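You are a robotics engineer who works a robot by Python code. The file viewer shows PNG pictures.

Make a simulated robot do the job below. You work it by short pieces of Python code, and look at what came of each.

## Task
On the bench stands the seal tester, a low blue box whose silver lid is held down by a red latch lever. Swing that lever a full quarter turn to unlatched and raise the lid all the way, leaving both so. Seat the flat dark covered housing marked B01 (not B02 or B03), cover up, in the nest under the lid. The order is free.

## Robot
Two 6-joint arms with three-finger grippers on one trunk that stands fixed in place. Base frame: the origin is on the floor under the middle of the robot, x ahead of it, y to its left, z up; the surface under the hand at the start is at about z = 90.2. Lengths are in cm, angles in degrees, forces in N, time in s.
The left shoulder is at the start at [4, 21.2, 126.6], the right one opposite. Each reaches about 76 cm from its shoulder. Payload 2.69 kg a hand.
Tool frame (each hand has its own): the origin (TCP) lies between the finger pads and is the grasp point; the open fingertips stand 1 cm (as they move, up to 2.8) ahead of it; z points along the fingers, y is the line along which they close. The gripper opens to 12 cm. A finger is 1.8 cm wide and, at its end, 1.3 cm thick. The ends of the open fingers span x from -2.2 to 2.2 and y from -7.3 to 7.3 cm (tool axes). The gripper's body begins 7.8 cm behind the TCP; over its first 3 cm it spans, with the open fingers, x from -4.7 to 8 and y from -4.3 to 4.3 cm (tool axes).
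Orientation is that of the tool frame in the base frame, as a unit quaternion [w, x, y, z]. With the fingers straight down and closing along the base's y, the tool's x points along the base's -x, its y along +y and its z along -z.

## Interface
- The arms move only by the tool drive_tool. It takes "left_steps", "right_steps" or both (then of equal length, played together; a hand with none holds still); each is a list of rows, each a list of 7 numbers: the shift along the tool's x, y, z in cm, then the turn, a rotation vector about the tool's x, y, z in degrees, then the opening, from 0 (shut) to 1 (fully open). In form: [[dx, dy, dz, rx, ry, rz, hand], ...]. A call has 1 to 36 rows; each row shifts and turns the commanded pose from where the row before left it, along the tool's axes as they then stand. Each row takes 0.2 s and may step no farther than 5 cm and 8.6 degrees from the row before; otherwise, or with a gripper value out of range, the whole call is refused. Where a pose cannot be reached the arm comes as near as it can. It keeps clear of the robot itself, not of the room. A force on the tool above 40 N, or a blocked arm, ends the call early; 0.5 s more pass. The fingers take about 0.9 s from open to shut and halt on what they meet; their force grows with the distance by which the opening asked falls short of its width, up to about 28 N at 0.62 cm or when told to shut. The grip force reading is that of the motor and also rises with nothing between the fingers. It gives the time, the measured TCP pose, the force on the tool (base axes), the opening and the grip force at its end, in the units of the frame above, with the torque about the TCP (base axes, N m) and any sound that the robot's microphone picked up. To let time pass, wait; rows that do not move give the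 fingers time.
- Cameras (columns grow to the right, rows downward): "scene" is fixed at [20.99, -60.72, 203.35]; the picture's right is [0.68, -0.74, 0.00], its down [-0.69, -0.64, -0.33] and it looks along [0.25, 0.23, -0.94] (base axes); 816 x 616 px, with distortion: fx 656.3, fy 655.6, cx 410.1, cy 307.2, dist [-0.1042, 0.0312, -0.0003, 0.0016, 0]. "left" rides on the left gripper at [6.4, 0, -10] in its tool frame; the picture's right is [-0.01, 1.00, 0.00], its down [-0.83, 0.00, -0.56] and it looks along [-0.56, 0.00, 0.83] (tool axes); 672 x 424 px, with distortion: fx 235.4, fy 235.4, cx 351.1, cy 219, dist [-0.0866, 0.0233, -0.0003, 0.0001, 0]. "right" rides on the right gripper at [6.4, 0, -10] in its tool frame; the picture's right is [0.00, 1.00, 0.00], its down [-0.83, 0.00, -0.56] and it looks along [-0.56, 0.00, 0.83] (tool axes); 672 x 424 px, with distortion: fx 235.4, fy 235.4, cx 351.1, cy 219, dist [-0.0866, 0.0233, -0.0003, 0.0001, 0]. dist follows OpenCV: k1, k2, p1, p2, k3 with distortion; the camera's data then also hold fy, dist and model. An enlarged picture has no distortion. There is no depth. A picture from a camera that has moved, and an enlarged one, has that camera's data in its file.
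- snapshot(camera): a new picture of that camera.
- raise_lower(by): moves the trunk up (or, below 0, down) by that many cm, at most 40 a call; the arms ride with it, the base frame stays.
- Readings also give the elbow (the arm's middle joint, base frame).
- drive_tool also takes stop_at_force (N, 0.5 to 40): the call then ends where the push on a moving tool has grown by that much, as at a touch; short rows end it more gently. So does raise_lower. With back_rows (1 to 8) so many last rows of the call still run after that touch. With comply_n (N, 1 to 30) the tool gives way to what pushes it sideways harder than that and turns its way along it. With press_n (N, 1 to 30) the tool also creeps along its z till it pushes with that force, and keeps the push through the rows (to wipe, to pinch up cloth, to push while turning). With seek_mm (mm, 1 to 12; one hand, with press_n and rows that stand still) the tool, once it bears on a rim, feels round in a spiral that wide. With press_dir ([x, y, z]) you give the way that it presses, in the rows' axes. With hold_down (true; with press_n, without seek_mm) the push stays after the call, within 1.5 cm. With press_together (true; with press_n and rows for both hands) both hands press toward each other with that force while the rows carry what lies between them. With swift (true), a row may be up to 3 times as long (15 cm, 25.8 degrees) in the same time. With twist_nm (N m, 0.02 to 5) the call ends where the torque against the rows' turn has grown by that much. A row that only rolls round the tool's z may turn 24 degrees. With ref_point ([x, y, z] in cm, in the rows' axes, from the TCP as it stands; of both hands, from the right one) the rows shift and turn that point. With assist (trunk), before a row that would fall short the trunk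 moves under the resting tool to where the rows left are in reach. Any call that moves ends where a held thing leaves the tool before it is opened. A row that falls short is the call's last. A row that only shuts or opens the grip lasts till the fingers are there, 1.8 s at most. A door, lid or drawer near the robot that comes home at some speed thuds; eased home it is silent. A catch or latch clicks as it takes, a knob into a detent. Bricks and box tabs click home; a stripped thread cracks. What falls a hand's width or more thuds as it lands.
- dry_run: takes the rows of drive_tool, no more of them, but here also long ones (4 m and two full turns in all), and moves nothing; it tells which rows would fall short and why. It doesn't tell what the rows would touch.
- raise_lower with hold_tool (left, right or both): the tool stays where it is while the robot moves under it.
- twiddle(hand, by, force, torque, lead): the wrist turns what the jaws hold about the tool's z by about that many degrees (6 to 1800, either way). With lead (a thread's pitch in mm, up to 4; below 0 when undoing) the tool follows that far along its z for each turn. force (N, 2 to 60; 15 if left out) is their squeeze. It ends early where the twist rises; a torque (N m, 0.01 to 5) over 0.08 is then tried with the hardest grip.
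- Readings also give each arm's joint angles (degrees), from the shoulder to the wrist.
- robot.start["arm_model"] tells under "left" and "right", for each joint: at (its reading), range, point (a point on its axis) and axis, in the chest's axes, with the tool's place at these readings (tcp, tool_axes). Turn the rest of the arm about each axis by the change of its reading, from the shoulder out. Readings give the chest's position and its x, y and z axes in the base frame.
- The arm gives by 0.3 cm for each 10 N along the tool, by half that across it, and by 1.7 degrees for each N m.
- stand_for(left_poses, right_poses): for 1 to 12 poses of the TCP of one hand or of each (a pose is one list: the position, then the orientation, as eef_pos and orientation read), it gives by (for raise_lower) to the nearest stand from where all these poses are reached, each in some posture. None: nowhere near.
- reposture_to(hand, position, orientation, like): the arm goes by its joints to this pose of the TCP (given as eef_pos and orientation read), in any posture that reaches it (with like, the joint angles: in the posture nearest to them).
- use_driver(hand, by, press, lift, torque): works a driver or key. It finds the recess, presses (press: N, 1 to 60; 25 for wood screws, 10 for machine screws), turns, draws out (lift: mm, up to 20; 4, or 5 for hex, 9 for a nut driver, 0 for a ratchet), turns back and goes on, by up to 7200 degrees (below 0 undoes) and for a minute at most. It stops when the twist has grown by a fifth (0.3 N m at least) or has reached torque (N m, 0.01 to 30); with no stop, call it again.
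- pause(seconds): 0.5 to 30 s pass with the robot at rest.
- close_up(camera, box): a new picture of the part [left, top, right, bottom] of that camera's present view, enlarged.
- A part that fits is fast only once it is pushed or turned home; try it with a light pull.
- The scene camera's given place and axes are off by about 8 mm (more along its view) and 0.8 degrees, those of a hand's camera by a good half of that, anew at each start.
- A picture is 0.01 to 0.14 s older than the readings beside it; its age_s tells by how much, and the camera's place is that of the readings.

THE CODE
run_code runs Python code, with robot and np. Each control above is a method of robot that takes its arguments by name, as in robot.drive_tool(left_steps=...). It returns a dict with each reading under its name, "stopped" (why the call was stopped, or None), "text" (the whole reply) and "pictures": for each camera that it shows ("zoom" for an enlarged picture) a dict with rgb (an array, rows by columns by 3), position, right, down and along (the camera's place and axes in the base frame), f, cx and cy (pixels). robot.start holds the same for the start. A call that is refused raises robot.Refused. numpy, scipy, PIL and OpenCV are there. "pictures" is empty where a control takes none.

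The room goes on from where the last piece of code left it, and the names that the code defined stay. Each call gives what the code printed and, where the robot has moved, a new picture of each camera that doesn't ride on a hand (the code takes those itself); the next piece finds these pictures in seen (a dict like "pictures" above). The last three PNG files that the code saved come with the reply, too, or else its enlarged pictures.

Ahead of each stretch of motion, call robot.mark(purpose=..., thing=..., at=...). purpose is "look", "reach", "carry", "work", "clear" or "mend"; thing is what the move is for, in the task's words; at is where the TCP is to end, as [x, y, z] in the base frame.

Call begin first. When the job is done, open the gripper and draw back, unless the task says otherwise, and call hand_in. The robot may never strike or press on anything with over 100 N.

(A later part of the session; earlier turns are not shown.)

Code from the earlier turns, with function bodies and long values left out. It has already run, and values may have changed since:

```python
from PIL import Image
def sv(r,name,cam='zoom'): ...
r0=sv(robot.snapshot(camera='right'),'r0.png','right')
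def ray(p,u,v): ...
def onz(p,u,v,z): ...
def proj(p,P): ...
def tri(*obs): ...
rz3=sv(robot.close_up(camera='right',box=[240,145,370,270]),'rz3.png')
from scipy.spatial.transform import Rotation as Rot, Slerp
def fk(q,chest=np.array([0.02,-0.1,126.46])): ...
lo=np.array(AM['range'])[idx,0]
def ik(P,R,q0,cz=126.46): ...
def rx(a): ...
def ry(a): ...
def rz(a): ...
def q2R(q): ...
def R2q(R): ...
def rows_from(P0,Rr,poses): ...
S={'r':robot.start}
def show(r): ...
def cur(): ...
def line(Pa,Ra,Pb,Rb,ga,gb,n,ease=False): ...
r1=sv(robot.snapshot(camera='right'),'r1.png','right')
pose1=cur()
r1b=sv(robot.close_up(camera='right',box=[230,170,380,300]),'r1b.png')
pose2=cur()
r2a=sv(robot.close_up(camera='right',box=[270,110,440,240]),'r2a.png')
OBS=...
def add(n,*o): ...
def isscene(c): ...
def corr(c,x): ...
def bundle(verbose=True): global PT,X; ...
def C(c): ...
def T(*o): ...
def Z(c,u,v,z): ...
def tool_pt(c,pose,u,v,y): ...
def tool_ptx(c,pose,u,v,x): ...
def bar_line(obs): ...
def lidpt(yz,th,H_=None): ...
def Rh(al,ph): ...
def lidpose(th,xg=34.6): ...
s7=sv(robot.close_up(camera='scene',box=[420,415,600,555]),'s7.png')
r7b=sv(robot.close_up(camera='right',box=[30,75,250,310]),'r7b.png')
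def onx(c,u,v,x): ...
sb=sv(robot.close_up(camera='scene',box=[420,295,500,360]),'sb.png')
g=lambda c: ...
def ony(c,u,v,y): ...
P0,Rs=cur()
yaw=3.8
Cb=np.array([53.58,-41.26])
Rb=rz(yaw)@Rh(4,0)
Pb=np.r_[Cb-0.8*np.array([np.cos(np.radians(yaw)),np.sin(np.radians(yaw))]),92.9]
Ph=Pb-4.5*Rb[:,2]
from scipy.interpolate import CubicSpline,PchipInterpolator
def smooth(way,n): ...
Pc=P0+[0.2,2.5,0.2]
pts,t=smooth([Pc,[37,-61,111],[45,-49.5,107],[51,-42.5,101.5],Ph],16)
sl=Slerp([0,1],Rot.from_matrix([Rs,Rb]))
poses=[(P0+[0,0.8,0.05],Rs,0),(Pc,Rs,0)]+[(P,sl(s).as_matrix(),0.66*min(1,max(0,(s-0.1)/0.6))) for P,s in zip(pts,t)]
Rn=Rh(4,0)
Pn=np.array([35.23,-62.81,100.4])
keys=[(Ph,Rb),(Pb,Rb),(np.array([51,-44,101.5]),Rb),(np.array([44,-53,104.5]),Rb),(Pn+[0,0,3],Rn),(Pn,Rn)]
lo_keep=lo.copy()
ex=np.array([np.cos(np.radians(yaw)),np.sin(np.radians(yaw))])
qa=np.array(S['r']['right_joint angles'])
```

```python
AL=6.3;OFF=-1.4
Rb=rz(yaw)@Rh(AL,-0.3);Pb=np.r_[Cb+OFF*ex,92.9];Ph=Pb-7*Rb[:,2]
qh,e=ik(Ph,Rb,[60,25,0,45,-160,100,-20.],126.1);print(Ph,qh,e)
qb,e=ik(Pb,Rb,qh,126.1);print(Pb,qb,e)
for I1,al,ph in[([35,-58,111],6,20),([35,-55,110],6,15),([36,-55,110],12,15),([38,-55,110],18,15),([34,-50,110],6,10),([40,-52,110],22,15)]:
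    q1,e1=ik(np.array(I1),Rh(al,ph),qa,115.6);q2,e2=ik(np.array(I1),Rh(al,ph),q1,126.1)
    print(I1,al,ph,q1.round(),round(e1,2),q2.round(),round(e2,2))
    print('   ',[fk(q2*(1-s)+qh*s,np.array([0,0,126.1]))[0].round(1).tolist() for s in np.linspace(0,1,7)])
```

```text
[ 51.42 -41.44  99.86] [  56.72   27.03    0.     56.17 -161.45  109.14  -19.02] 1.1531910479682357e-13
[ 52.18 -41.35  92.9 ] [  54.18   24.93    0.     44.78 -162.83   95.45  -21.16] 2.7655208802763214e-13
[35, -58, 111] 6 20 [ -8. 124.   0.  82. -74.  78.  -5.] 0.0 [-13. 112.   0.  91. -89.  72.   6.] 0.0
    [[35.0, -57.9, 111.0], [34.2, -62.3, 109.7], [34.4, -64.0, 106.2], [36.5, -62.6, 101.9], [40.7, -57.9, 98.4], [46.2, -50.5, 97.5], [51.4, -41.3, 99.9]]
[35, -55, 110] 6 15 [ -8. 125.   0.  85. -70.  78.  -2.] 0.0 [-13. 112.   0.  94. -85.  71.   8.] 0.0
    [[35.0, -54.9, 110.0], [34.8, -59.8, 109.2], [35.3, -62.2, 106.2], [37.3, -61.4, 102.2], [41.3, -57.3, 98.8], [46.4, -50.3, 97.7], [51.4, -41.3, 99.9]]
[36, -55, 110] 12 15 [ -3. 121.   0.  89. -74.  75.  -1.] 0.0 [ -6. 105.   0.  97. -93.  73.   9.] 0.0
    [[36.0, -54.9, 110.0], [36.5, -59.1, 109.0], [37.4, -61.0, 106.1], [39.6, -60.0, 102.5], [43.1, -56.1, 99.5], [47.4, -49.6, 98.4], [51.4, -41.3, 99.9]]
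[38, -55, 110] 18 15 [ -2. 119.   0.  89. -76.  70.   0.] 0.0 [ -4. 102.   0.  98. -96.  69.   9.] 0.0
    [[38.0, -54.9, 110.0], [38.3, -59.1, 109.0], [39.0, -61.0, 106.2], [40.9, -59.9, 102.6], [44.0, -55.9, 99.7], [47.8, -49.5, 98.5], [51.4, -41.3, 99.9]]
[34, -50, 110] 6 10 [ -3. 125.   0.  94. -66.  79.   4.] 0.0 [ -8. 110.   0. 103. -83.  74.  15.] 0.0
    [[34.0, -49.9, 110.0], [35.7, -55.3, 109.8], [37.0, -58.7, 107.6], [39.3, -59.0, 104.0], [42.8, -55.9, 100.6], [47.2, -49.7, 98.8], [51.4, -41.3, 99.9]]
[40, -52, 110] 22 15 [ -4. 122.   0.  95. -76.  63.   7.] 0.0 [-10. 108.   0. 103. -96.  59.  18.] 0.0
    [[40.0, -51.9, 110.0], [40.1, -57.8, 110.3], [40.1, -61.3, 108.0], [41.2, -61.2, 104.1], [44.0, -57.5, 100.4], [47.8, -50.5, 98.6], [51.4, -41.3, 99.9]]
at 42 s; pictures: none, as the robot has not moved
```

```python
for (I1,al,ph),(I2,a2,p2) in[(([37,-58,111],18,20),([43,-50,107],22,12)),(([37,-58,111],18,20),([45,-49,106],18,10)),(([38,-57,111],20,20),([42,-52,108],22,15)),(([37,-60,111],18,22),([47,-47,105],14,6)),(([37,-60,111],18,22),([44,-51,107],20,12))]:
    q1,e1=ik(np.array(I1),Rh(al,ph),qa,115.6);q2,e2=ik(np.array(I1),Rh(al,ph),q1,126.1);q3,e3=ik(np.array(I2),Rh(a2,p2),qh,126.1)
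    print(I1,I2,q1.round(),round(e1,2),q2.round(),round(e2,2),q3.round(),round(e3,2))
    print('   ',[fk(q2*(1-s)+q3*s,np.array([0,0,126.1]))[0].round(1).tolist() for s in np.linspace(0,1,7)])
    print('   elbow',fk(q3,np.array([0,0,126.1]))[2][3])
```

```text
[37, -58, 111] [43, -50, 107] [  1. 116.   0.  88. -83.  74.  -2.] 0.0 [  10.   90.    0.   96. -110.   84.    2.] 0.16 [  31.   58.    0.   98. -132.  104.   -0.] 0.0
    [[37.1, -57.9, 111.0], [37.6, -57.2, 109.9], [38.3, -56.2, 108.9], [39.3, -55.0, 108.1], [40.4, -53.5, 107.5], [41.6, -51.8, 107.1], [43.0, -49.9, 107.0]]
   elbow [ 14.27 -46.15 114.35]
[37, -58, 111] [45, -49, 106] [  1. 116.   0.  88. -83.  74.  -2.] 0.0 [  10.   90.    0.   96. -110.   84.    2.] 0.16 [  40.   48.    0.   90. -142.  111.   -7.] 0.0
    [[37.1, -57.9, 111.0], [37.6, -57.8, 109.7], [38.6, -57.1, 108.4], [39.8, -55.9, 107.3], [41.4, -54.1, 106.4], [43.1, -51.7, 106.0], [45.0, -48.9, 106.0]]
   elbow [ 18.57 -43.08 112.88]
[38, -57, 111] [42, -52, 108] [  1. 117.   0.  90. -83.  71.  -0.] 0.0 [   8.   91.    0.   98. -109.   80.    5.] 0.0 [  29.   63.    0.   98. -130.  102.   -1.] 0.0
    [[38.0, -56.9, 111.0], [38.2, -56.6, 110.3], [38.7, -56.1, 109.6], [39.3, -55.4, 109.0], [40.1, -54.4, 108.5], [41.0, -53.3, 108.2], [42.0, -51.9, 108.0]]
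   elbow [ 12.87 -47.29 115.78]
[37, -60, 111] [47, -47, 105] [  1. 115.   0.  85. -85.  73.  -5.] 0.0 [   9.   90.    0.   93. -112.   82.   -1.] 0.15 [  47.   41.    0.   80. -149.  114.  -11.] 0.0
    [[37.1, -59.9, 111.0], [37.6, -60.0, 109.3], [38.6, -59.1, 107.5], [40.2, -57.3, 105.9], [42.3, -54.6, 104.9], [44.6, -51.1, 104.5], [47.0, -46.9, 105.0]]
   elbow [ 22.13 -40.26 112.92]
[37, -60, 111] [44, -51, 107] [  1. 115.   0.  85. -85.  73.  -5.] 0.0 [   9.   90.    0.   93. -112.   82.   -1.] 0.15 [  37.   54.    0.   92. -137.  107.   -6.] 0.0
    [[37.1, -59.9, 111.0], [37.5, -59.4, 109.8], [38.3, -58.4, 108.7], [39.4, -57.1, 107.8], [40.8, -55.4, 107.2], [42.3, -53.3, 106.9], [44.0, -50.9, 107.0]]
   elbow [ 16.49 -44.91 113.94]
at 42 s; pictures: none, as the robot has not moved
```

```python
P0,Rs=cur();I1=np.array([37,-58,111.]);R1=Rh(14,20)
pts,t=smooth([P0,P0+[0.2,2.5,0.15],I1],8)
sl=Slerp([0,1],Rot.from_matrix([Rs,R1]))
poses=[(P,sl(s).as_matrix(),0.64*min(1,max(0,(s-0.3)/0.7))) for P,s in zip(pts,t)]
d=robot.dry_run(right_steps=rows_from(P0,Rs,poses))['text'];print(d);assert 'every row' in d
robot.mark(purpose='clear',thing='lid',at=I1.tolist())
r=robot.drive_tool(right_steps=rows_from(P0,Rs,poses));show(r);assert r['stopped'] is None
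robot.mark(purpose='reach',thing='housing B01',at=Pb.tolist())
show(robot.raise_lower(by=10,hold_tool='right'))
I2=np.array([46.5,-47.5,104.5]);R2=rz(2)@Rh(17,7)
cz=S['r']['chest position'][2];q2=np.array(S['r']['right_joint angles']);q3,e3=ik(I2,R2,qh,cz);print(q3,e3)
print([fk(q2*(1-s)+q3*s,np.array([0,0,cz]))[0].round(1).tolist() for s in np.linspace(0,1,7)])
```

```text
every row is in reach
clock: 43.9
right_eef_pos: [36.9, -58.21, 110.95]
right_orientation: [0.178, 0.976, 0.022, 0.12]
right_ft_force: [-0.1, -0.6, 0.0]
right_moment: [0.0, 0.01, 0.02]
right_opening: 7.68
right_gripper_force: 0.1
right_joint angles: [-4.1, 120.4, 0.0, 84.7, -78.8, 73.1, -4.0]
right_elbow: [7.82, -46.44, 130.18]
right joints allow a turn about the tool's z of: [170.0, -160.0]
trunk travel left (down, up): [-28.3, 21.4]
chest position: [-0.0, 0.09, 115.62]
clock: 45.9
right_eef_pos: [36.7, -58.25, 110.96]
right_orientation: [0.175, 0.977, 0.022, 0.12]
right_ft_force: [0.1, -0.6, 0.8]
right_moment: [0.03, 0.01, 0.03]
right_opening: 7.68
right_gripper_force: 0.1
right_joint angles: [-5.7, 105.4, 0.0, 93.2, -96.7, 71.0, 5.4]
right_elbow: [7.56, -49.68, 133.19]
trunk travel left (down, up): [-38.3, 11.4]
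chest position: [0.03, -0.0, 125.6]
[  42.67   44.21    0.     84.88 -143.84  111.09  -10.2 ] 5.897553502552768e-14
[[36.8, -58.3, 111.0], [36.3, -59.5, 109.5], [36.7, -59.5, 107.5], [38.1, -58.3, 105.6], [40.4, -55.8, 104.2], [43.3, -52.1, 103.7], [46.5, -47.4, 104.5]]
at 46 s; pictures: scene
```

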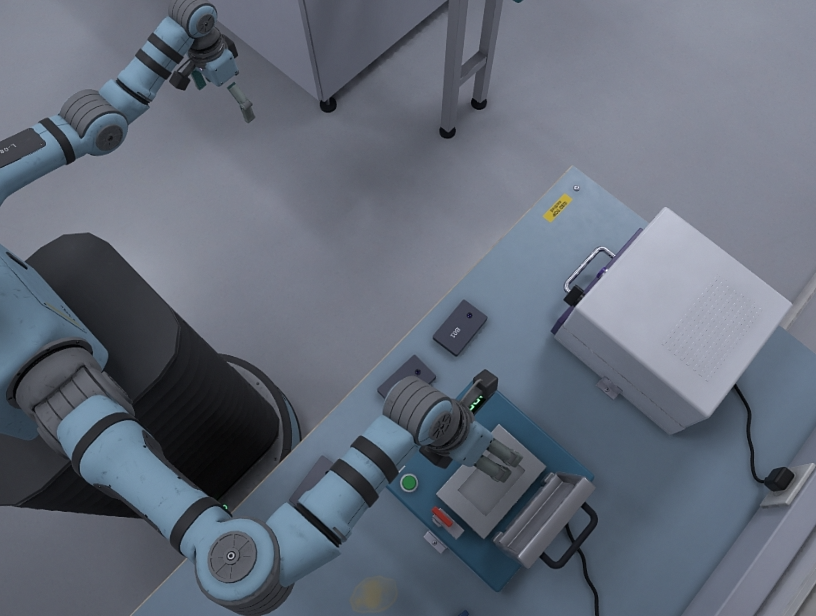

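```python
r=robot.reposture_to(hand='right',position=I2.tolist(),orientation=[float(x) for x in R2q(R2)],like=q3.tolist());show(r);assert r['stopped'] is None
P0,Rs=cur();Ph=Pb-4.5*Rb[:,2]
pts,t=smooth([P0,[50,-43,101.5],Ph],7);sl=Slerp([0,1],Rot.from_matrix([Rs,Rb]))
poses=[(P,sl(s).as_matrix(),0.64) for P,s in zip(pts,t)]
d=robot.dry_run(right_steps=rows_from(P0,Rs,poses+[(Pb,Rb,.6)]))['text'];print(d);assert 'every row' in d
show(robot.drive_tool(right_steps=rows_from(P0,Rs,poses)))
r13=sv(robot.snapshot(camera='right'),'r13.png','right');pose13=cur()
r13a=sv(robot.close_up(camera='right',box=[230,50,480,260]),'r13a.png')
print(Ph,Rot.from_matrix(cur()[1]@Rb.T).as_rotvec(degrees=True))
```

```text
clock: 47.9
right_eef_pos: [46.49, -47.53, 104.5]
right_orientation: [0.059, 0.987, 0.026, 0.149]
right_ft_force: [-0.8, 0.1, -0.4]
right_moment: [-0.01, 0.01, 0.03]
right_opening: 7.68
right_gripper_force: 0.1
right_joint angles: [42.9, 44.1, 0.0, 84.7, -144.1, 111.1, -10.4]
right_elbow: [20.69, -41.62, 112.11]
trunk travel left (down, up): [-38.3, 11.4]
chest position: [0.03, -0.0, 125.62]
every row is in reach
clock: 50.2
right_eef_pos: [51.6, -41.37, 97.35]
right_orientation: [-0.004, 0.998, 0.032, 0.053]
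right_ft_force: [0.2, 0.0, 0.6]
right_moment: [0.01, 0.03, 0.01]
right_opening: 7.68
right_gripper_force: 0.1
right_joint angles: [56.0, 26.6, 0.0, 53.0, -161.9, 105.6, -19.7]
right_elbow: [27.53, -34.38, 113.06]
right joints allow a turn about the tool's z of: [190.0, -150.0]
trunk travel left (down, up): [-38.3, 11.4]
chest position: [0.05, 0.01, 125.62]
[ 51.69 -41.41  97.37] [-0.05  0.21 -0.11]
at 50 s; pictures: scene, r13.png, r13a.png
```

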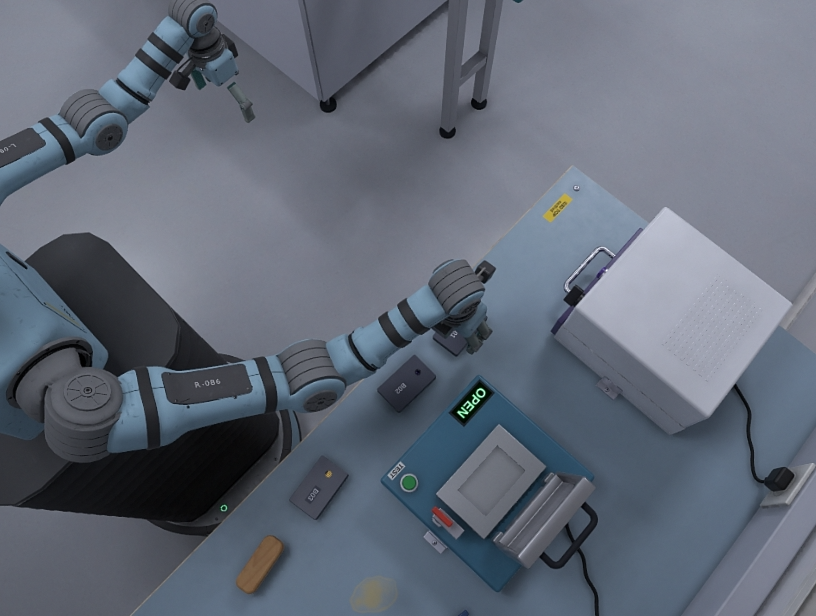

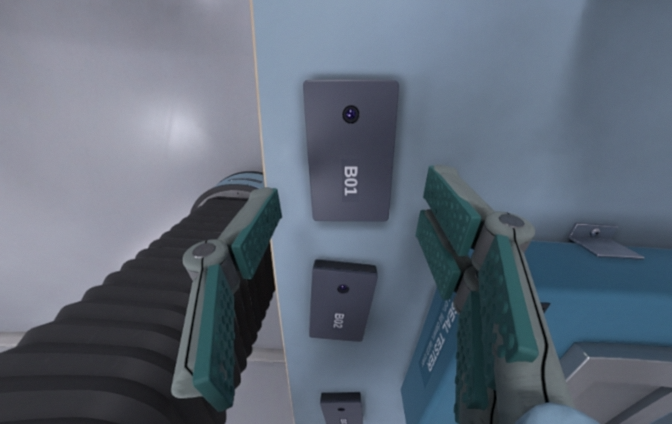

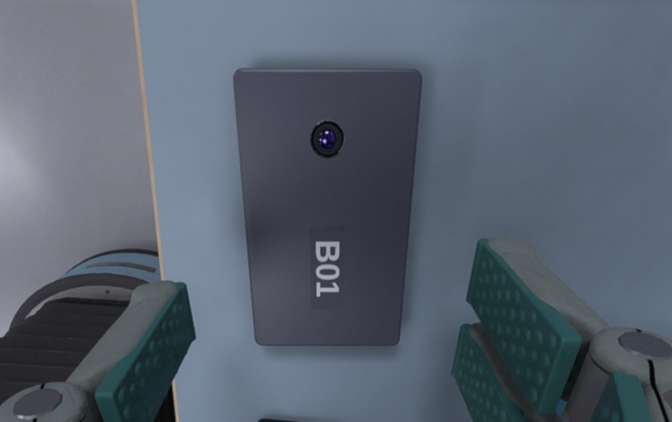

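```python
add('B01 lens',(r13a,327.5,139));add('B01 a',(r13a,233,69));add('B01 b',(r13a,423,70));add('B01 c',(r13a,399,346));add('B01 d',(r13a,255,345));add('B02 lens',(r13,342.5,288.5))
bundle(False)
for n in PT:
    if n.startswith(('B0','pk')):print(n,PT[n],T(*OBS[n])[1])
cs=np.array([Z(r13a,u,v,91.5) for u,v in[(233,69),(423,70),(399,346),(255,345)]]);print(cs,cs.mean(0),np.linalg.norm(cs-np.roll(cs,1,0),axis=1))
v=cs[0]+cs[1]-cs[2]-cs[3];print(np.degrees(np.arctan2(v[1],v[0])))
for (u,v,y) in[(186,283,-3.84),(196,338,-3.84),(478,240,3.84),(466,297,3.84),(461,326,3.84),(451,374,3.84)]:print(tool_pt(r13a,pose13,u,v,y))
```

```text
[-0.73 -0.32  0.32  0.4  -0.26 -0.31 -0.09 -0.6   0.95 -0.11  0.33  0.08] [0.44 0.37 0.17 0.19 0.21 0.15 0.06 0.06 0.06 0.09 0.11 0.09] 37.66134687958506
B01 lens [ 56.27 -41.08  91.58] [0.06, 0.09, 0.02, 0.02, 0.01]
B02 lens [ 42.21 -41.41  91.56] [0.07, 0.08, 0.07, 0.1, 0.05, 0.09, 0.08]
B01 a [ 57.94 -38.17  91.57] [0.01, 0.02, 0.02, 0.04]
B01 b [ 58.29 -43.77  91.59] [0.03, 0.05, 0.03, 0.05]
B01 c [ 49.17 -44.34  91.54] [0.04, 0.03, 0.06, 0.04]
B01 d [ 48.78 -38.77  91.49] [0.11, 0.06, 0.09, 0.03]
B03 hole [ 19.19 -42.42  91.6 ] [0.03, 0.06, 0.05, 0.08, 0.05, 0.02, 0.07]
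pk1 [ 31.25 -59.85  98.31] [0.02, 0.02, 0.03]
pk2 [ 31.27 -65.75  98.24] [0.01, 0.01, 0.01]
pk3 [ 40.78 -59.83  98.25] [0.03, 0.01, 0.03]
pk4 [ 40.79 -65.79  98.24] [0.03, 0.01, 0.03]
[[ 57.94 -38.19  91.5 ]
 [ 58.31 -43.75  91.5 ]
 [ 49.13 -44.37  91.5 ]
 [ 48.78 -38.78  91.5 ]] [ 53.54 -41.27  91.5 ] [9.18 5.57 9.2  5.6 ]
3.765033764691286
[ 1.04 -3.84  2.27]
[-0.74 -3.84  2.24]
[2.43 3.84 1.97]
[0.78 3.84 2.01]
[-0.12  3.84  1.94]
[-1.86  3.84  1.97]
at 50 s; pictures: none, as the robot has not moved
```

```python
Cb=np.array([53.54,-41.27]);Pb=np.r_[Cb+OFF*ex,93.15]
P0,Rs=cur()
robot.mark(purpose='reach',thing='housing B01',at=Pb.tolist())
poses=line(P0,Rs,Pb,Rb,.64,.56,6,True)
r=robot.drive_tool(right_steps=rows_from(P0,Rs,poses),stop_at_force=6);show(r);assert r['stopped'] is None
GB=0.42
show(robot.drive_tool(right_steps=[[0,0,0,0,0,0,GB]]))
r14=sv(robot.snapshot(camera='right'),'r14.png','right');pose14=cur()
r14a=sv(robot.close_up(camera='right',box=[230,50,480,290]),'r14a.png')
s14=sv(robot.close_up(camera='scene',box=[420,295,510,375]),'s14.png')
```

```text
clock: 52.5
right_eef_pos: [52.11, -41.39, 93.26]
right_orientation: [-0.006, 0.998, 0.032, 0.058]
right_ft_force: [0.7, -0.3, 0.4]
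right_moment: [-0.03, 0.03, 0.02]
right_opening: 6.66
right_gripper_force: 0.1
right_joint angles: [54.2, 25.4, 0.0, 46.8, -162.3, 97.2, -20.9]
right_elbow: [26.96, -33.87, 112.26]
right joints allow a turn about the tool's z of: [190.0, -150.0]
trunk travel left (down, up): [-38.3, 11.4]
chest position: [0.05, 0.02, 125.61]
clock: 53.2
right_eef_pos: [52.13, -41.26, 93.17]
right_orientation: [-0.006, 0.998, 0.032, 0.057]
right_ft_force: [-0.3, 0.4, 0.8]
right_mean force: [0.11, 0.14, 0.06]
right_moment: [-0.02, 0.02, -0.01]
right_opening: 5.6
right_gripper_force: 22.2
right_joint angles: [54.0, 25.4, 0.0, 46.9, -162.3, 97.3, -20.8]
right_elbow: [27.19, -33.9, 112.21]
right joints allow a turn about the tool's z of: [190.0, -150.0]
trunk travel left (down, up): [-38.3, 11.4]
chest position: [0.03, 0.02, 125.62]
at 53 s; pictures: scene, r14.png, r14a.png, s14.png
```

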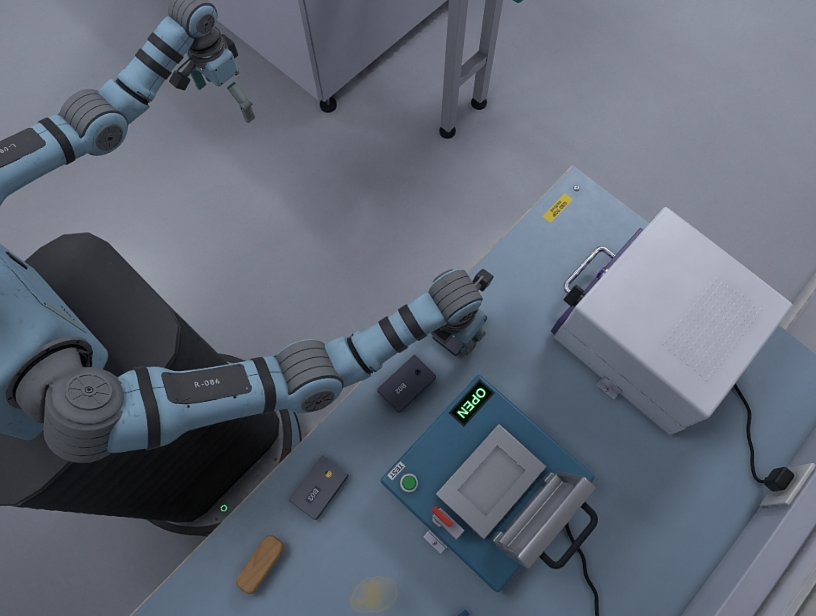

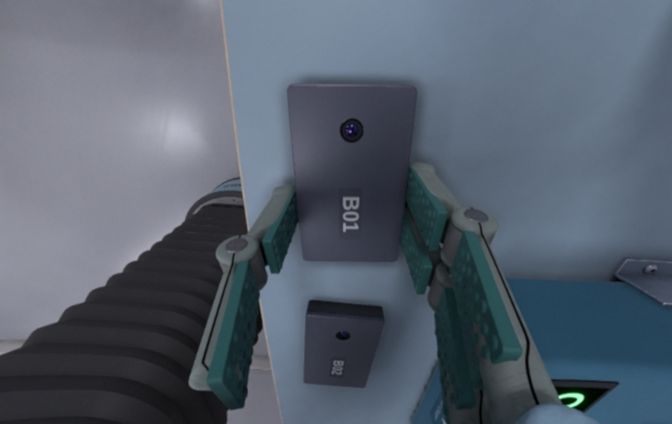

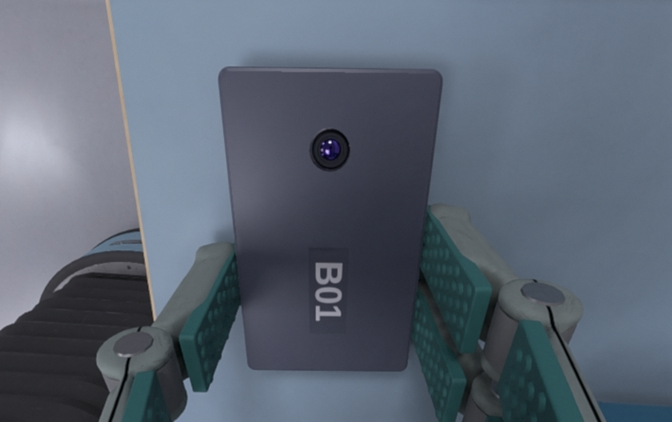

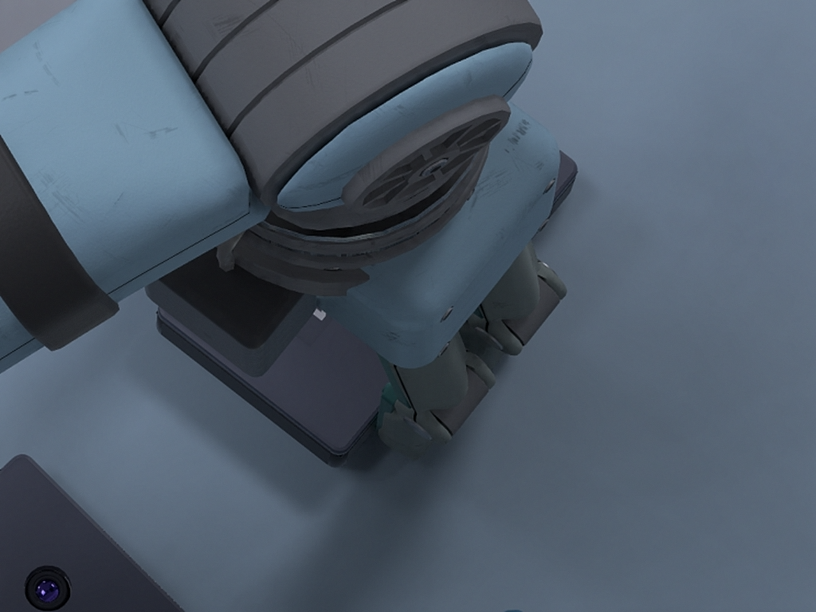

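```python
HP=[(219,67),(443,70),(407,371),(248,369)]
cs=np.array([Z(r14a,u,v,91.55) for u,v in HP]);c0=cs.mean(0);v=cs[0]+cs[1]-cs[2]-cs[3];yw=np.degrees(np.arctan2(v[1],v[0]));print(c0,yw,np.linalg.norm(cs-np.roll(cs,1,0),axis=1))
P0,Rs=cur();Cn=np.array([36.02,-62.80,91.55+7.52])
Rn=rz(-yw)@Rs;Pn=Cn+rz(-yw)@(P0-c0);Pnh=Pn+[0,0,1.6];print(Pn)
pts,t=smooth([P0,P0+[0,0,3],[51,-43.5,101.2],[45,-53,103],[38,-60.5,103],Pnh],22)
poses=[]
for P,s in zip(pts,t):
    w=np.clip((s-0.1)/0.9,0,1);poses.append((P,rz(-yw*w)@ry(-5*np.sin(np.pi*w)**2)@Rs,GB))
q=np.array(S['r']['right_joint angles'])
for P,R,_ in poses[::2]+[(Pn,Rn,0)]:
    q,e=ik(P,R,q,125.6);print(P,q.round(),round(e,2))
d=robot.dry_run(right_steps=rows_from(P0,Rs,poses+[(Pn,Rn,GB)]))['text'];print(d);assert 'every row' in d
robot.mark(purpose='carry',thing='housing B01',at=Pn.tolist())
show(robot.drive_tool(right_steps=rows_from(P0,Rs,poses)))
r15=sv(robot.snapshot(camera='right'),'r15.png','right');pose15=cur()
r15a=sv(robot.close_up(camera='right',box=[230,50,480,290]),'r15a.png')
s15=sv(robot.close_up(camera='scene',box=[420,415,600,555]),'s15.png')
```

```text
[ 53.59 -41.15  91.55] 3.522893127974719 [9.14 5.48 9.16 5.59]
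[ 34.55 -62.82 100.69]
[ 52.13 -41.26  93.87] [  54.   25.    0.   48. -162.   99.  -20.] 0.0
[ 52.13 -41.26  95.96] [  56.   26.    0.   50. -162.  102.  -20.] 0.0
[ 51.79 -41.96  99.02] [  57.   27.    0.   54. -161.  107.  -20.] 0.0
[ 50.83 -43.82 101.37] [  58.   31.    0.   57. -158.  110.  -20.] 0.0
[ 49.11 -46.8  102.3 ] [  55.   37.    0.   61. -153.  110.  -20.] 0.0
[ 46.69 -50.62 102.88] [  52.   44.    0.   63. -146.  109.  -22.] 0.0
[ 44.17 -54.06 103.  ] [  50.   50.    0.   61. -141.  108.  -24.] 0.0
[ 41.6  -57.07 103.  ] [  49.   54.    0.   57. -139.  107.  -28.] 0.0
[ 39.1  -59.56 103.  ] [  49.   57.    0.   54. -138.  107.  -32.] 0.0
[ 36.88 -61.35 102.88] [  47.   60.    0.   52. -136.  106.  -34.] 0.0
[ 35.14 -62.48 102.44] [  44.   63.    0.   52. -132.  105.  -35.] 0.0
[ 34.55 -62.82 100.69] [  39.   64.    0.   52. -129.  102.  -35.] 0.0
every row is in reach
clock: 58.2
right_eef_pos: [34.97, -63.12, 102.3]
right_orientation: [-0.004, 0.998, 0.006, 0.058]
right_ft_force: [-0.2, 0.9, -0.7]
right_moment: [0.04, 0.0, -0.01]
right_opening: 5.6
right_gripper_force: 21.7
right_joint angles: [44.5, 63.7, 0.0, 49.8, -132.8, 104.4, -37.2]
right_elbow: [15.07, -47.19, 118.42]
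right joints allow a turn about the tool's z of: [210.0, -130.0]
trunk travel left (down, up): [-38.3, 11.4]
chest position: [0.04, -0.01, 125.62]
at 58 s; pictures: scene, r15.png, r15a.png, s15.png
```

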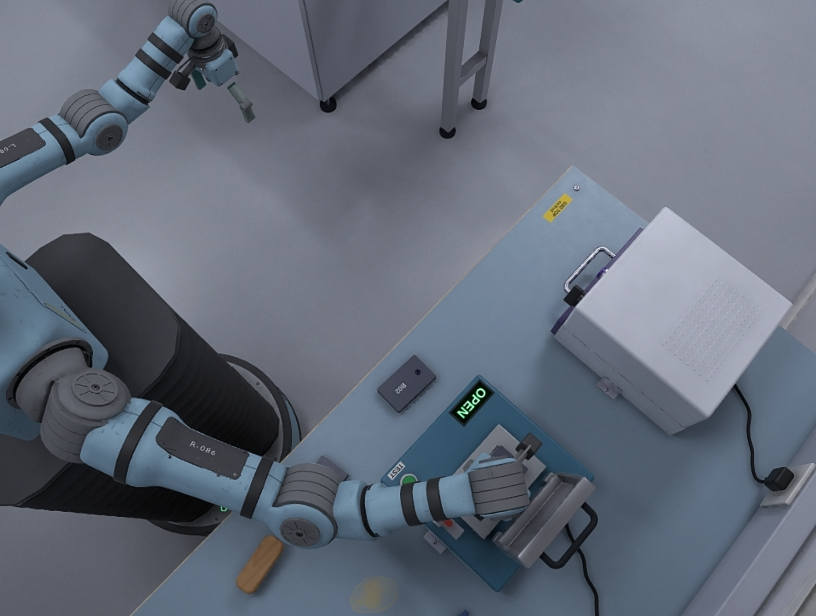

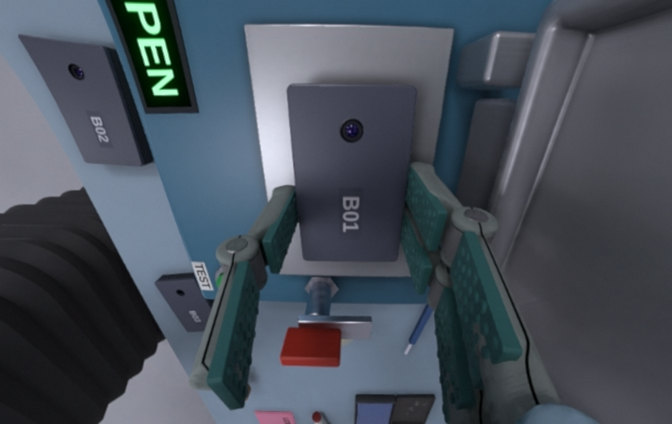

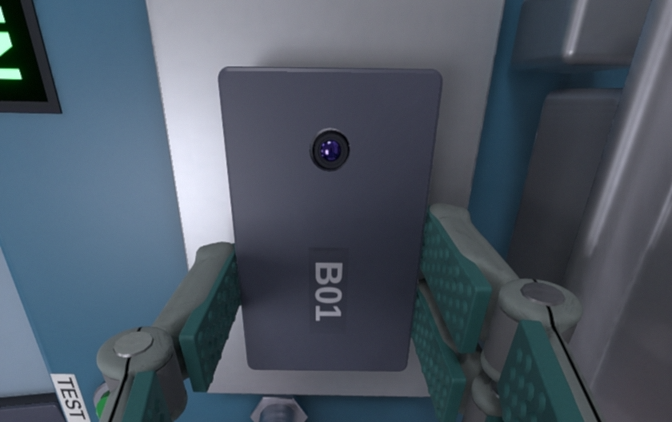

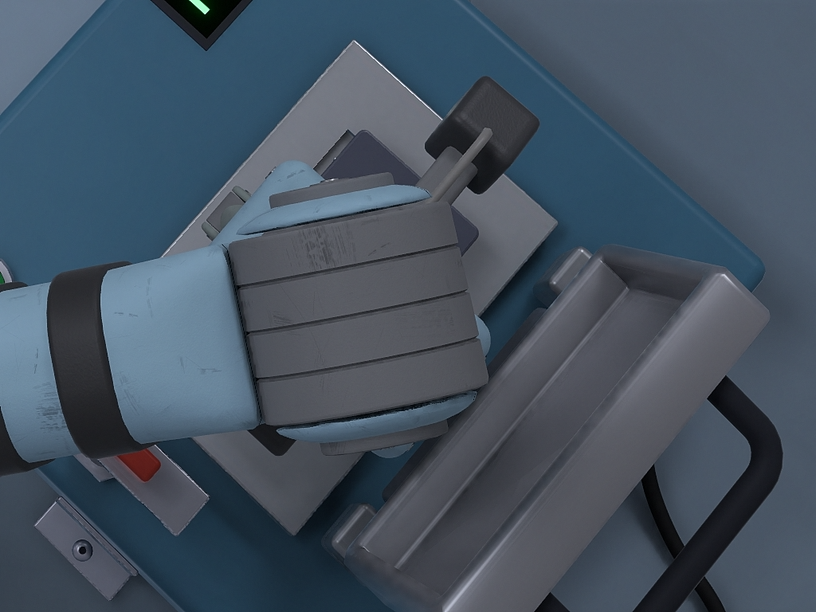

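```python
r15b=sv(robot.close_up(camera='right',box=[200,10,500,290]),'r15b.png')
r15c=sv(robot.close_up(camera='right',box=[230,10,470,150]),'r15c.png')
from scipy.ndimage import map_coordinates,gaussian_filter
def edge(c,A,B,w=0.4,n=12):
    k=C(c);im=gaussian_filter(g(c),0.7);A=np.array(A,float);B=np.array(B,float);d=(B-A)/np.linalg.norm(B-A);nn=np.array([-d[1],d[0],0]);out=[]
    ts=np.linspace(-w,w,81)
    for s in np.linspace(0,1,n):
        P=A+(B-A)*s;uv=np.array([proj(k,P+nn*t) for t in ts]);val=map_coordinates(im,[uv[:,1],uv[:,0]],order=3);gr=np.abs(np.gradient(val));out.append(P+nn*ts[np.argmax(gr)])
    return np.array(out)
z=98.25
for nm,A,B in[('+x',[43.5,-58.5,z],[43.5,-67,z]),('-x',[28.5,-58.8,z],[28.5,-66.5,z]),('+y',[35.5,-57.8,z],[43,-57.8,z]),('-y',[37,-67.8,z],[43,-67.8,z])]:
    e=edge(r15b,A,B);print('nest',nm,e[:,0 if 'x' in nm else 1])
P0,Rs=cur()
cs_t=(cs-pose14[0])@pose14[1];cw=cs_t@Rs.T+P0;print(cw,cw.mean(0));v=cw[0]+cw[1]-cw[2]-cw[3];print(np.degrees(np.arctan2(v[1],v[0])))
print('scene');
for nm,A,B in[('+x',[43.5,-58.5,z],[43.5,-67,z]),('-x',[28.5,-58.8,z],[28.5,-66.5,z]),('+y',[29.5,-57.8,z],[43,-57.8,z]),('-y',[29.5,-67.8,z],[43,-67.8,z]),('p+x',[40.8,-60.2,z],[40.8,-65.4,z]),('p-x',[31.25,-60.2,z],[31.25,-65.4,z]),('p+y',[31.6,-59.85,z],[40.4,-59.85,z]),('p-y',[31.6,-65.75,z],[40.4,-65.75,z])]:
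    e=edge(s7,A,B,.25,8);print(nm,e[:,0 if 'x' in nm else 1])
print(Z(s15,361,127,100.7),Z(s15,481,238,100.7))
```

```text
nest +x [43.55 43.55 43.55 43.55 43.55 43.55 43.55 43.56 43.56 43.56 43.57 43.57]
nest -x [28.42 28.42 28.41 28.41 28.4  28.41 28.41 28.39 28.4  28.39 28.39 28.39]
nest +y [-57.64 -57.64 -57.65 -57.65 -57.64 -57.65 -57.65 -57.65 -57.65 -57.63
 -57.62 -57.62]
nest -y [-67.7  -67.71 -67.69 -67.7  -67.7  -67.71 -67.69 -67.69 -67.7  -67.69
 -67.71 -67.71]
[[ 40.99 -60.3  100.69]
 [ 41.04 -65.78 100.69]
 [ 31.88 -65.92 100.68]
 [ 31.85 -60.33 100.67]] [ 36.44 -63.09 100.68]
0.535033413635237
scene
+x [43.5  43.49 43.49 43.49 43.49 43.49 43.48 43.49]
-x [28.55 28.54 28.52 28.56 28.51 28.49 28.48 28.49]
+y [-57.79 -57.8  -57.79 -57.8  -57.79 -57.79 -57.8  -57.8 ]
-y [-67.76 -67.77 -67.77 -67.77 -67.78 -67.78 -67.77 -67.78]
p+x [40.77 40.77 40.77 40.77 40.77 40.76 40.76 40.76]
p-x [31.25 31.25 31.24 31.24 31.24 31.24 31.24 31.24]
p+y [-59.81 -59.81 -59.81 -59.82 -59.83 -59.83 -59.82 -59.82]
p-y [-65.73 -65.74 -65.74 -65.74 -65.74 -65.74 -65.74 -65.74]
[ 40.69 -60.15 100.7 ] [ 40.62 -65.9  100.7 ]
at 58 s; pictures: r15b.png, r15c.png
```

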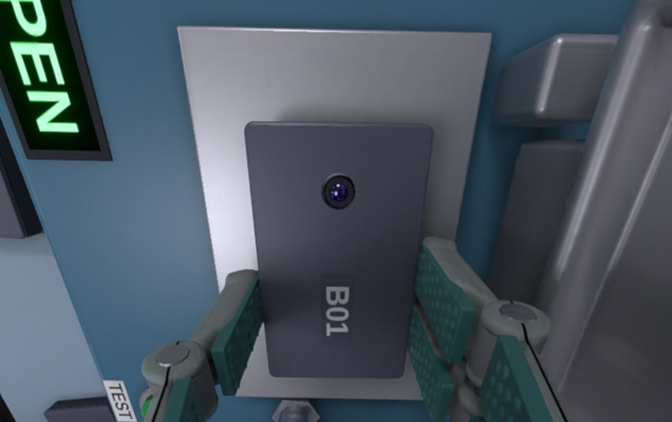

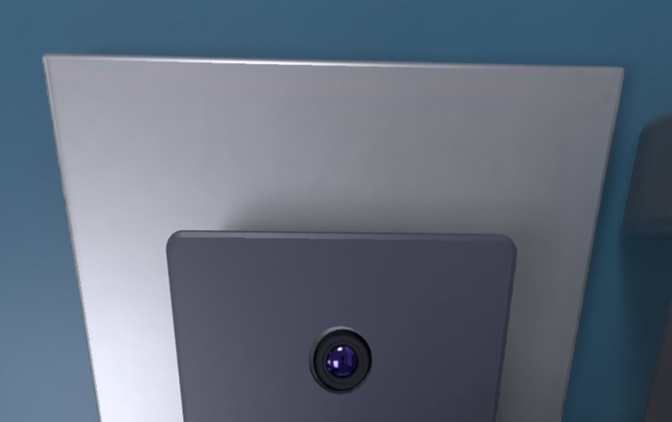

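```python
z=100.68
for nm,A,B in[('+x',[41.0,-60.8,z],[41.0,-65.3,z]),('-x',[31.86,-60.8,z],[31.86,-65.3,z]),('+y',[36.8,-60.3,z],[40.5,-60.3,z]),('-y',[38,-65.85,z],[40.5,-65.85,z]),('+y',[32.2,-60.3,z],[33.5,-60.3,z]),('-y',[32.1,-65.85,z],[32.6,-65.85,z])]:
    e=edge(r15b,A,B,.3,8);print('hand',nm,e[:,0 if 'x' in nm else 1])
for nm,A,B in[('+x',[40.8,-60.6,z],[40.8,-63,z]),('+y',[38.5,-60.3,z],[40.3,-60.3,z]),('-y',[39.8,-65.85,z],[40.3,-65.85,z])]:
    e=edge(s15,A,B,.35,8);print('scene',nm,e[:,0 if 'x' in nm else 1])
s15b=sv(robot.close_up(camera='scene',box=[460,425,560,500]),'s15b.png')
```

```text
hand +x [40.86 40.76 40.77 40.77 40.77 40.79 40.89 40.9 ]
hand -x [31.61 31.61 31.6  31.61 31.62 31.63 31.62 31.62]
hand +y [-60.07 -60.06 -60.06 -60.06 -60.05 -60.04 -60.04 -60.04]
hand -y [-65.62 -65.59 -65.66 -65.66 -65.67 -65.66 -65.66 -65.66]
hand +y [-60.1  -60.11 -60.1  -60.1  -60.1  -60.1  -60.1  -60.09]
hand -y [-65.72 -65.73 -65.72 -65.71 -65.71 -65.72 -65.71 -65.71]
scene +x [40.78 40.78 40.79 40.79 40.8  40.79 40.8  40.45]
scene +y [-60.54 -60.18 -60.18 -60.19 -60.18 -60.18 -60.17 -60.16]
scene -y [-65.79 -65.79 -65.79 -65.79 -65.79 -65.79 -65.79 -65.79]
at 58 s; pictures: s15b.png
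```

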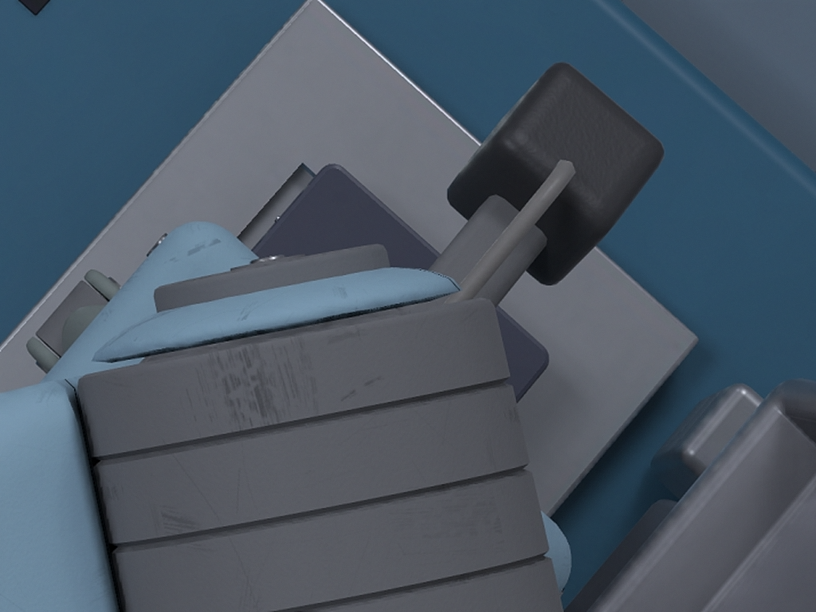

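```python
P0,Rs=cur()
Pt=P0+[-0.2,0.23,-0.75];Rt=rz(-0.5)@Rs
show(robot.drive_tool(right_steps=rows_from(P0,Rs,line(P0,Rs,Pt,Rt,GB,GB,3)),stop_at_force=5))
def check(z):
    c=robot.close_up(camera='right',box=[200,10,500,295])['pictures']['zoom'];s=robot.close_up(camera='scene',box=[420,415,600,555])['pictures']['zoom']
    zn=98.33;N={};Hs={};Sx={}
    for nm,A,B in[('+x',[43.5,-58.5,zn],[43.5,-67,zn]),('-x',[28.5,-60,zn],[28.5,-65.5,zn]),('+y',[36.5,-57.8,zn],[43,-57.8,zn]),('-y',[38,-67.8,zn],[43,-67.8,zn])]:N[nm]=np.median(edge(c,A,B)[:,0 if 'x' in nm else 1])
    for nm,A,B in[('+x',[40.6,-60.8,z],[40.6,-65.,z]),('-x',[31.4,-60.8,z],[31.4,-65.,z]),('+y',[38,-60.,z],[40.1,-60.,z]),('-y',[38,-65.6,z],[40.1,-65.6,z]),('+y2',[32,-60.,z],[33,-60.,z]),('-y2',[31.9,-65.6,z],[32.3,-65.6,z])]:Hs[nm]=np.median(edge(c,A,B)[:,0 if 'x' in nm else 1])
    for nm,A,B in[('+x',[40.6,-60.6,z],[40.6,-62.5,z]),('+y',[38.7,-60.1,z],[40.1,-60.1,z]),('-y',[39.6,-65.6,z],[40.1,-65.6,z])]:Sx[nm]=np.median(edge(s,A,B,.3)[:,0 if 'x' in nm else 1])
    f=lambda D:{k:round(float(v),2) for k,v in D.items()}
    print(f(N),f(Hs),f(Sx),sep='\n')
    print('off',(Hs['+x']+Hs['-x']-N['+x']-N['-x'])/2,(Hs['+y']+Hs['-y']+Hs['+y2']+Hs['-y2'])/4-(N['+y']+N['-y'])/2,'scene',Sx['+x']-4.59-36.005,Sx['-y']+2.8+62.78)
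    Image.fromarray(c['rgb']).save('c.png');Image.fromarray(s['rgb']).save('s.png')
check(cur()[0][2]-1.62)
```

```text
clock: 59.9
right_eef_pos: [34.62, -62.76, 101.51]
right_orientation: [-0.002, 0.998, -0.003, 0.057]
right_ft_force: [-0.2, 0.1, -0.9]
right_moment: [-0.04, -0.01, -0.01]
right_opening: 5.6
right_gripper_force: 22.1
right_joint angles: [40.4, 64.6, 0.0, 52.6, -129.4, 103.3, -33.9]
right_elbow: [14.34, -47.84, 117.74]
right joints allow a turn about the tool's z of: [200.0, -130.0]
trunk travel left (down, up): [-38.3, 11.4]
chest position: [0.06, -0.01, 125.61]
{'+x': 43.76, '-x': 28.43, '+y': -57.8, '-y': -67.78}
{'+x': 40.66, '-x': 31.34, '+y': -59.87, '-y': -65.48, '+y2': -59.78, '-y2': -65.41}
{'+x': 40.65, '+y': -59.82, '-y': -65.65}
off -0.09250000000000114 0.15500000000000114 scene 0.05000000000000426 -0.0724999999999909
at 60 s; pictures: scene, c.png, s.png
```

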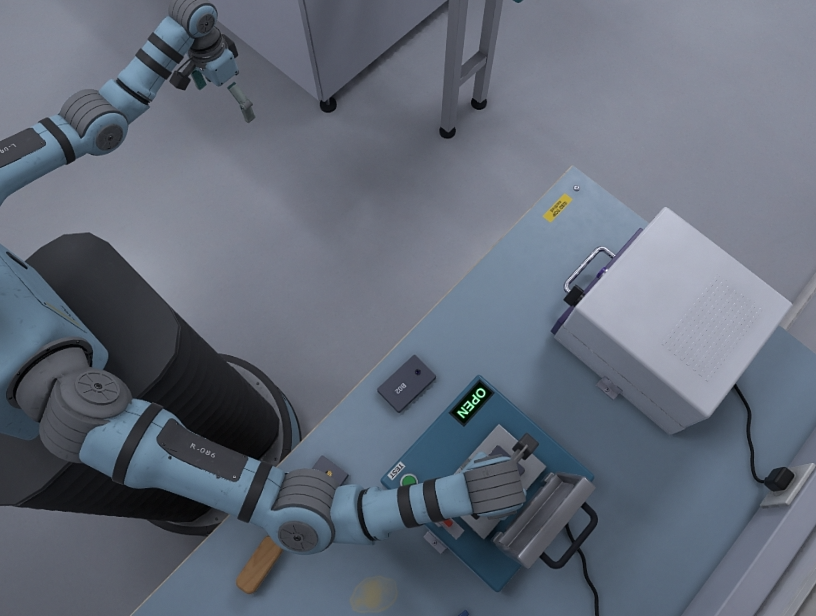

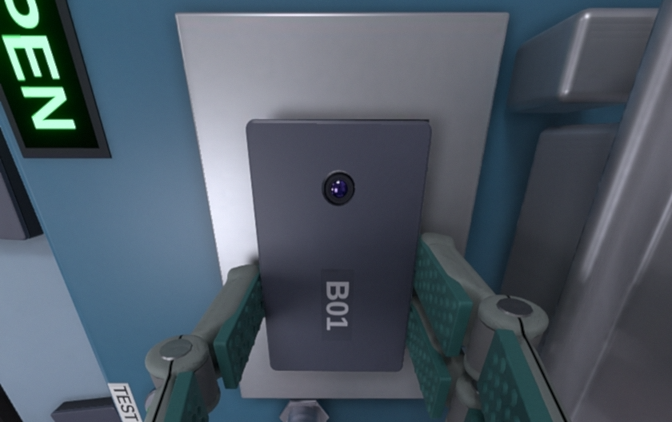

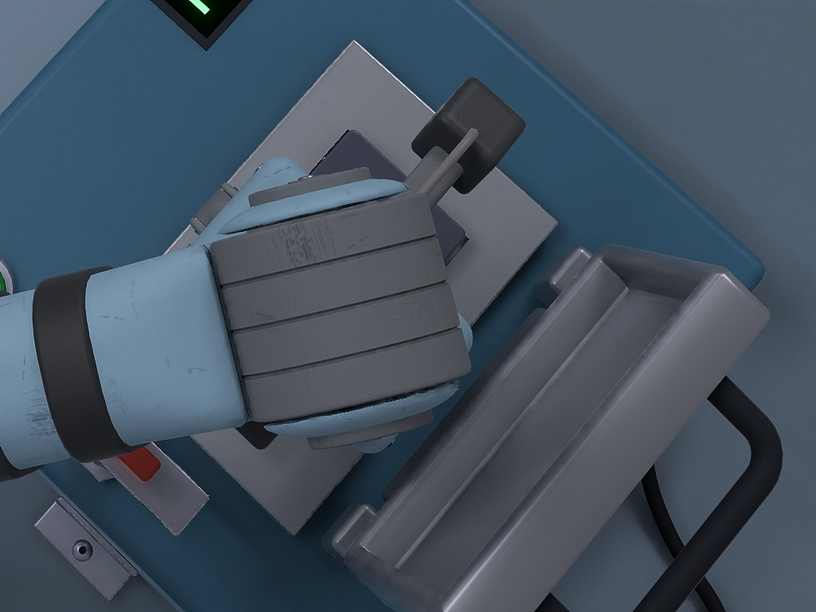

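```python
c=robot.close_up(camera='right',box=[200,5,500,295])['pictures']['zoom']
zn=98.45;z=99.89
for nm,A,B in[('+x',[43.6,-58.5,zn],[43.6,-67,zn]),('-x',[28.5,-59,zn],[28.5,-66,zn]),('+y',[36.5,-57.8,zn],[43,-57.8,zn]),('-y',[38,-67.8,zn],[43,-67.8,zn]),('h+x',[40.6,-60.4,z],[40.6,-65.,z]),('h-x',[31.4,-60.4,z],[31.4,-65.,z]),('h+y',[32,-59.9,z],[40.1,-59.9,z]),('h-y',[31.9,-65.5,z],[40.1,-65.5,z])]:print(nm,edge(c,A,B,.35,10)[:,0 if 'x' in nm else 1])
s16=robot.close_up(camera='scene',box=[460,425,560,500])['pictures']['zoom']
a=np.clip(s16['rgb'].astype(float)*1.8,0,255).astype(np.uint8)
Image.fromarray(a).crop((200,120,600,440)).resize((1200,960),Image.BICUBIC).save('s.png')
```

```text
+x [43.91 43.91 43.9  43.9  43.9  43.9  43.9  43.9  43.9  43.89]
-x [28.57 28.55 28.55 28.4  28.53 28.53 28.53 28.52 28.51 28.52]
+y [-57.83 -57.84 -57.84 -57.84 -57.84 -57.85 -57.84 -57.83 -57.83 -57.83]
-y [-67.75 -67.73 -67.75 -67.74 -67.74 -67.71 -67.73 -67.73 -67.74 -67.76]
h+x [40.67 40.56 40.55 40.62 40.62 40.67 40.67 40.66 40.66 40.65]
h-x [31.38 31.38 31.37 31.36 31.36 31.35 31.34 31.34 31.33 31.31]
h+y [-59.78 -59.79 -59.66 -59.9  -59.68 -59.83 -59.85 -59.86 -59.87 -59.88]
h-y [-65.4  -65.34 -65.55 -65.81 -65.36 -65.46 -65.39 -65.47 -65.47 -65.49]
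at 60 s; pictures: s.png
```

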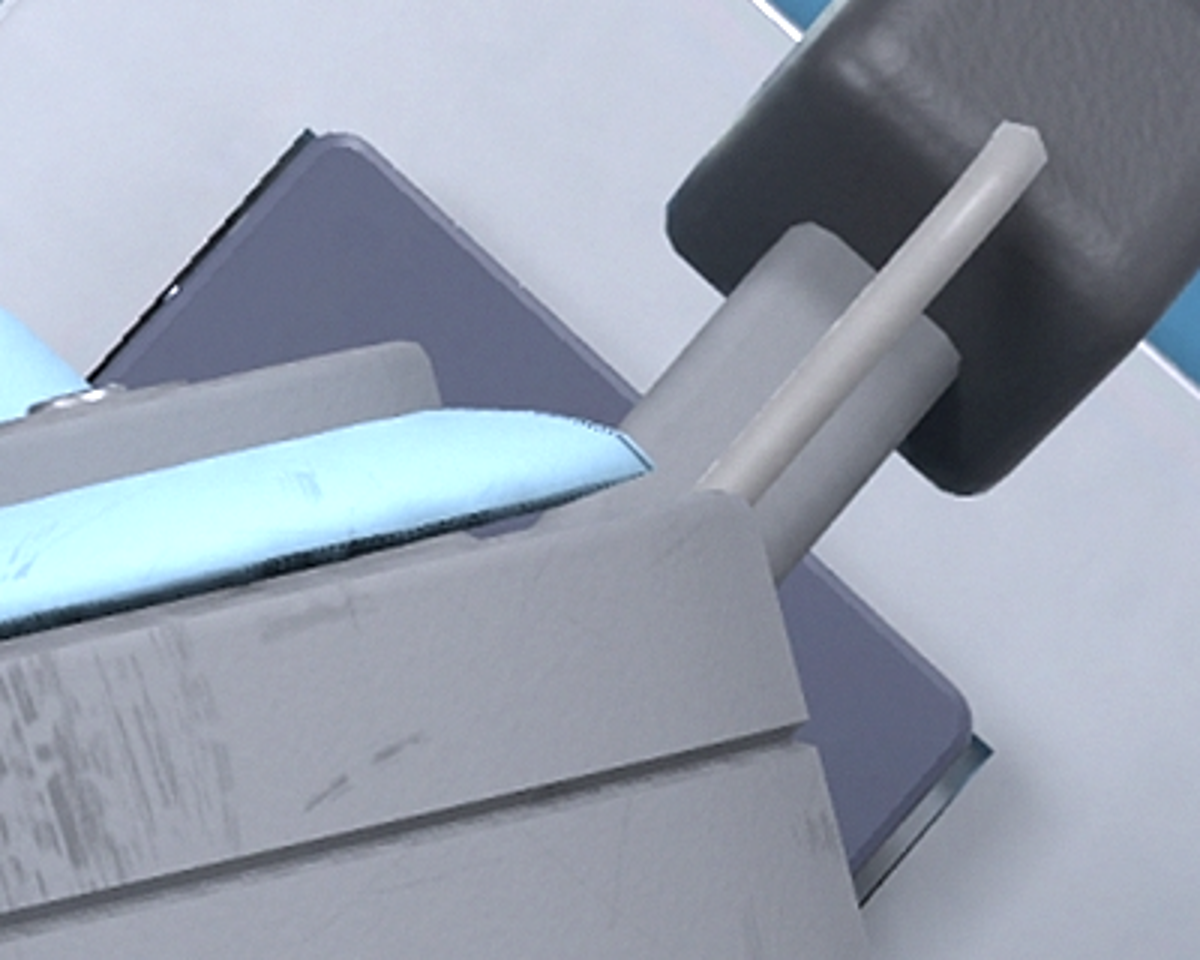

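```python
P0,Rs=cur();Rt=rz(0.45)@Rs;Pt=P0+[0.02,-0.12,-0.1]
poses=[(Pt,Rt,GB)]+line(Pt,Rt,Pt+[0,0,-1.1],Rt,GB,GB,9)
show(robot.drive_tool(right_steps=rows_from(P0,Rs,poses),stop_at_force=4))
check(cur()[0][2]-1.62)
s16=robot.close_up(camera='scene',box=[460,425,560,500])['pictures']['zoom']
a=np.clip(s16['rgb'].astype(float)*1.8,0,255).astype(np.uint8)
Image.fromarray(a).crop((200,120,600,440)).resize((1200,960),Image.BICUBIC).save('s.png')
```

```text
clock: 61.5
right_eef_pos: [34.63, -62.73, 101.25]
right_orientation: [-0.002, 0.998, 0.002, 0.056]
right_ft_force: [0.0, 0.5, 1.6]
right_moment: [-0.09, 0.04, -0.01]
right_opening: 5.6
right_gripper_force: 22.2
right_joint angles: [41.4, 64.0, 0.0, 51.2, -130.7, 103.0, -35.3]
right_elbow: [14.64, -47.42, 117.61]
right joints allow a turn about the tool's z of: [200.0, -130.0]
trunk travel left (down, up): [-38.3, 11.5]
chest position: [0.02, 0.03, 125.61]
stopped in row 6 (right hand): the force on the tool changed by as much as was asked; the commanded pose now lies on the row's line, as far along as the tool got
{'+x': 43.75, '-x': 28.41, '+y': -57.73, '-y': -67.74}
{'+x': 40.62, '-x': 31.35, '+y': -59.86, '-y': -65.5, '+y2': -59.85, '-y2': -65.49}
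{'+x': 40.71, '+y': -59.83, '-y': -65.67}
off -0.08750000000000746 0.060000000000002274 scene 0.11749999999999972 -0.08749999999999147
at 62 s; pictures: scene, c.png, s.png
```

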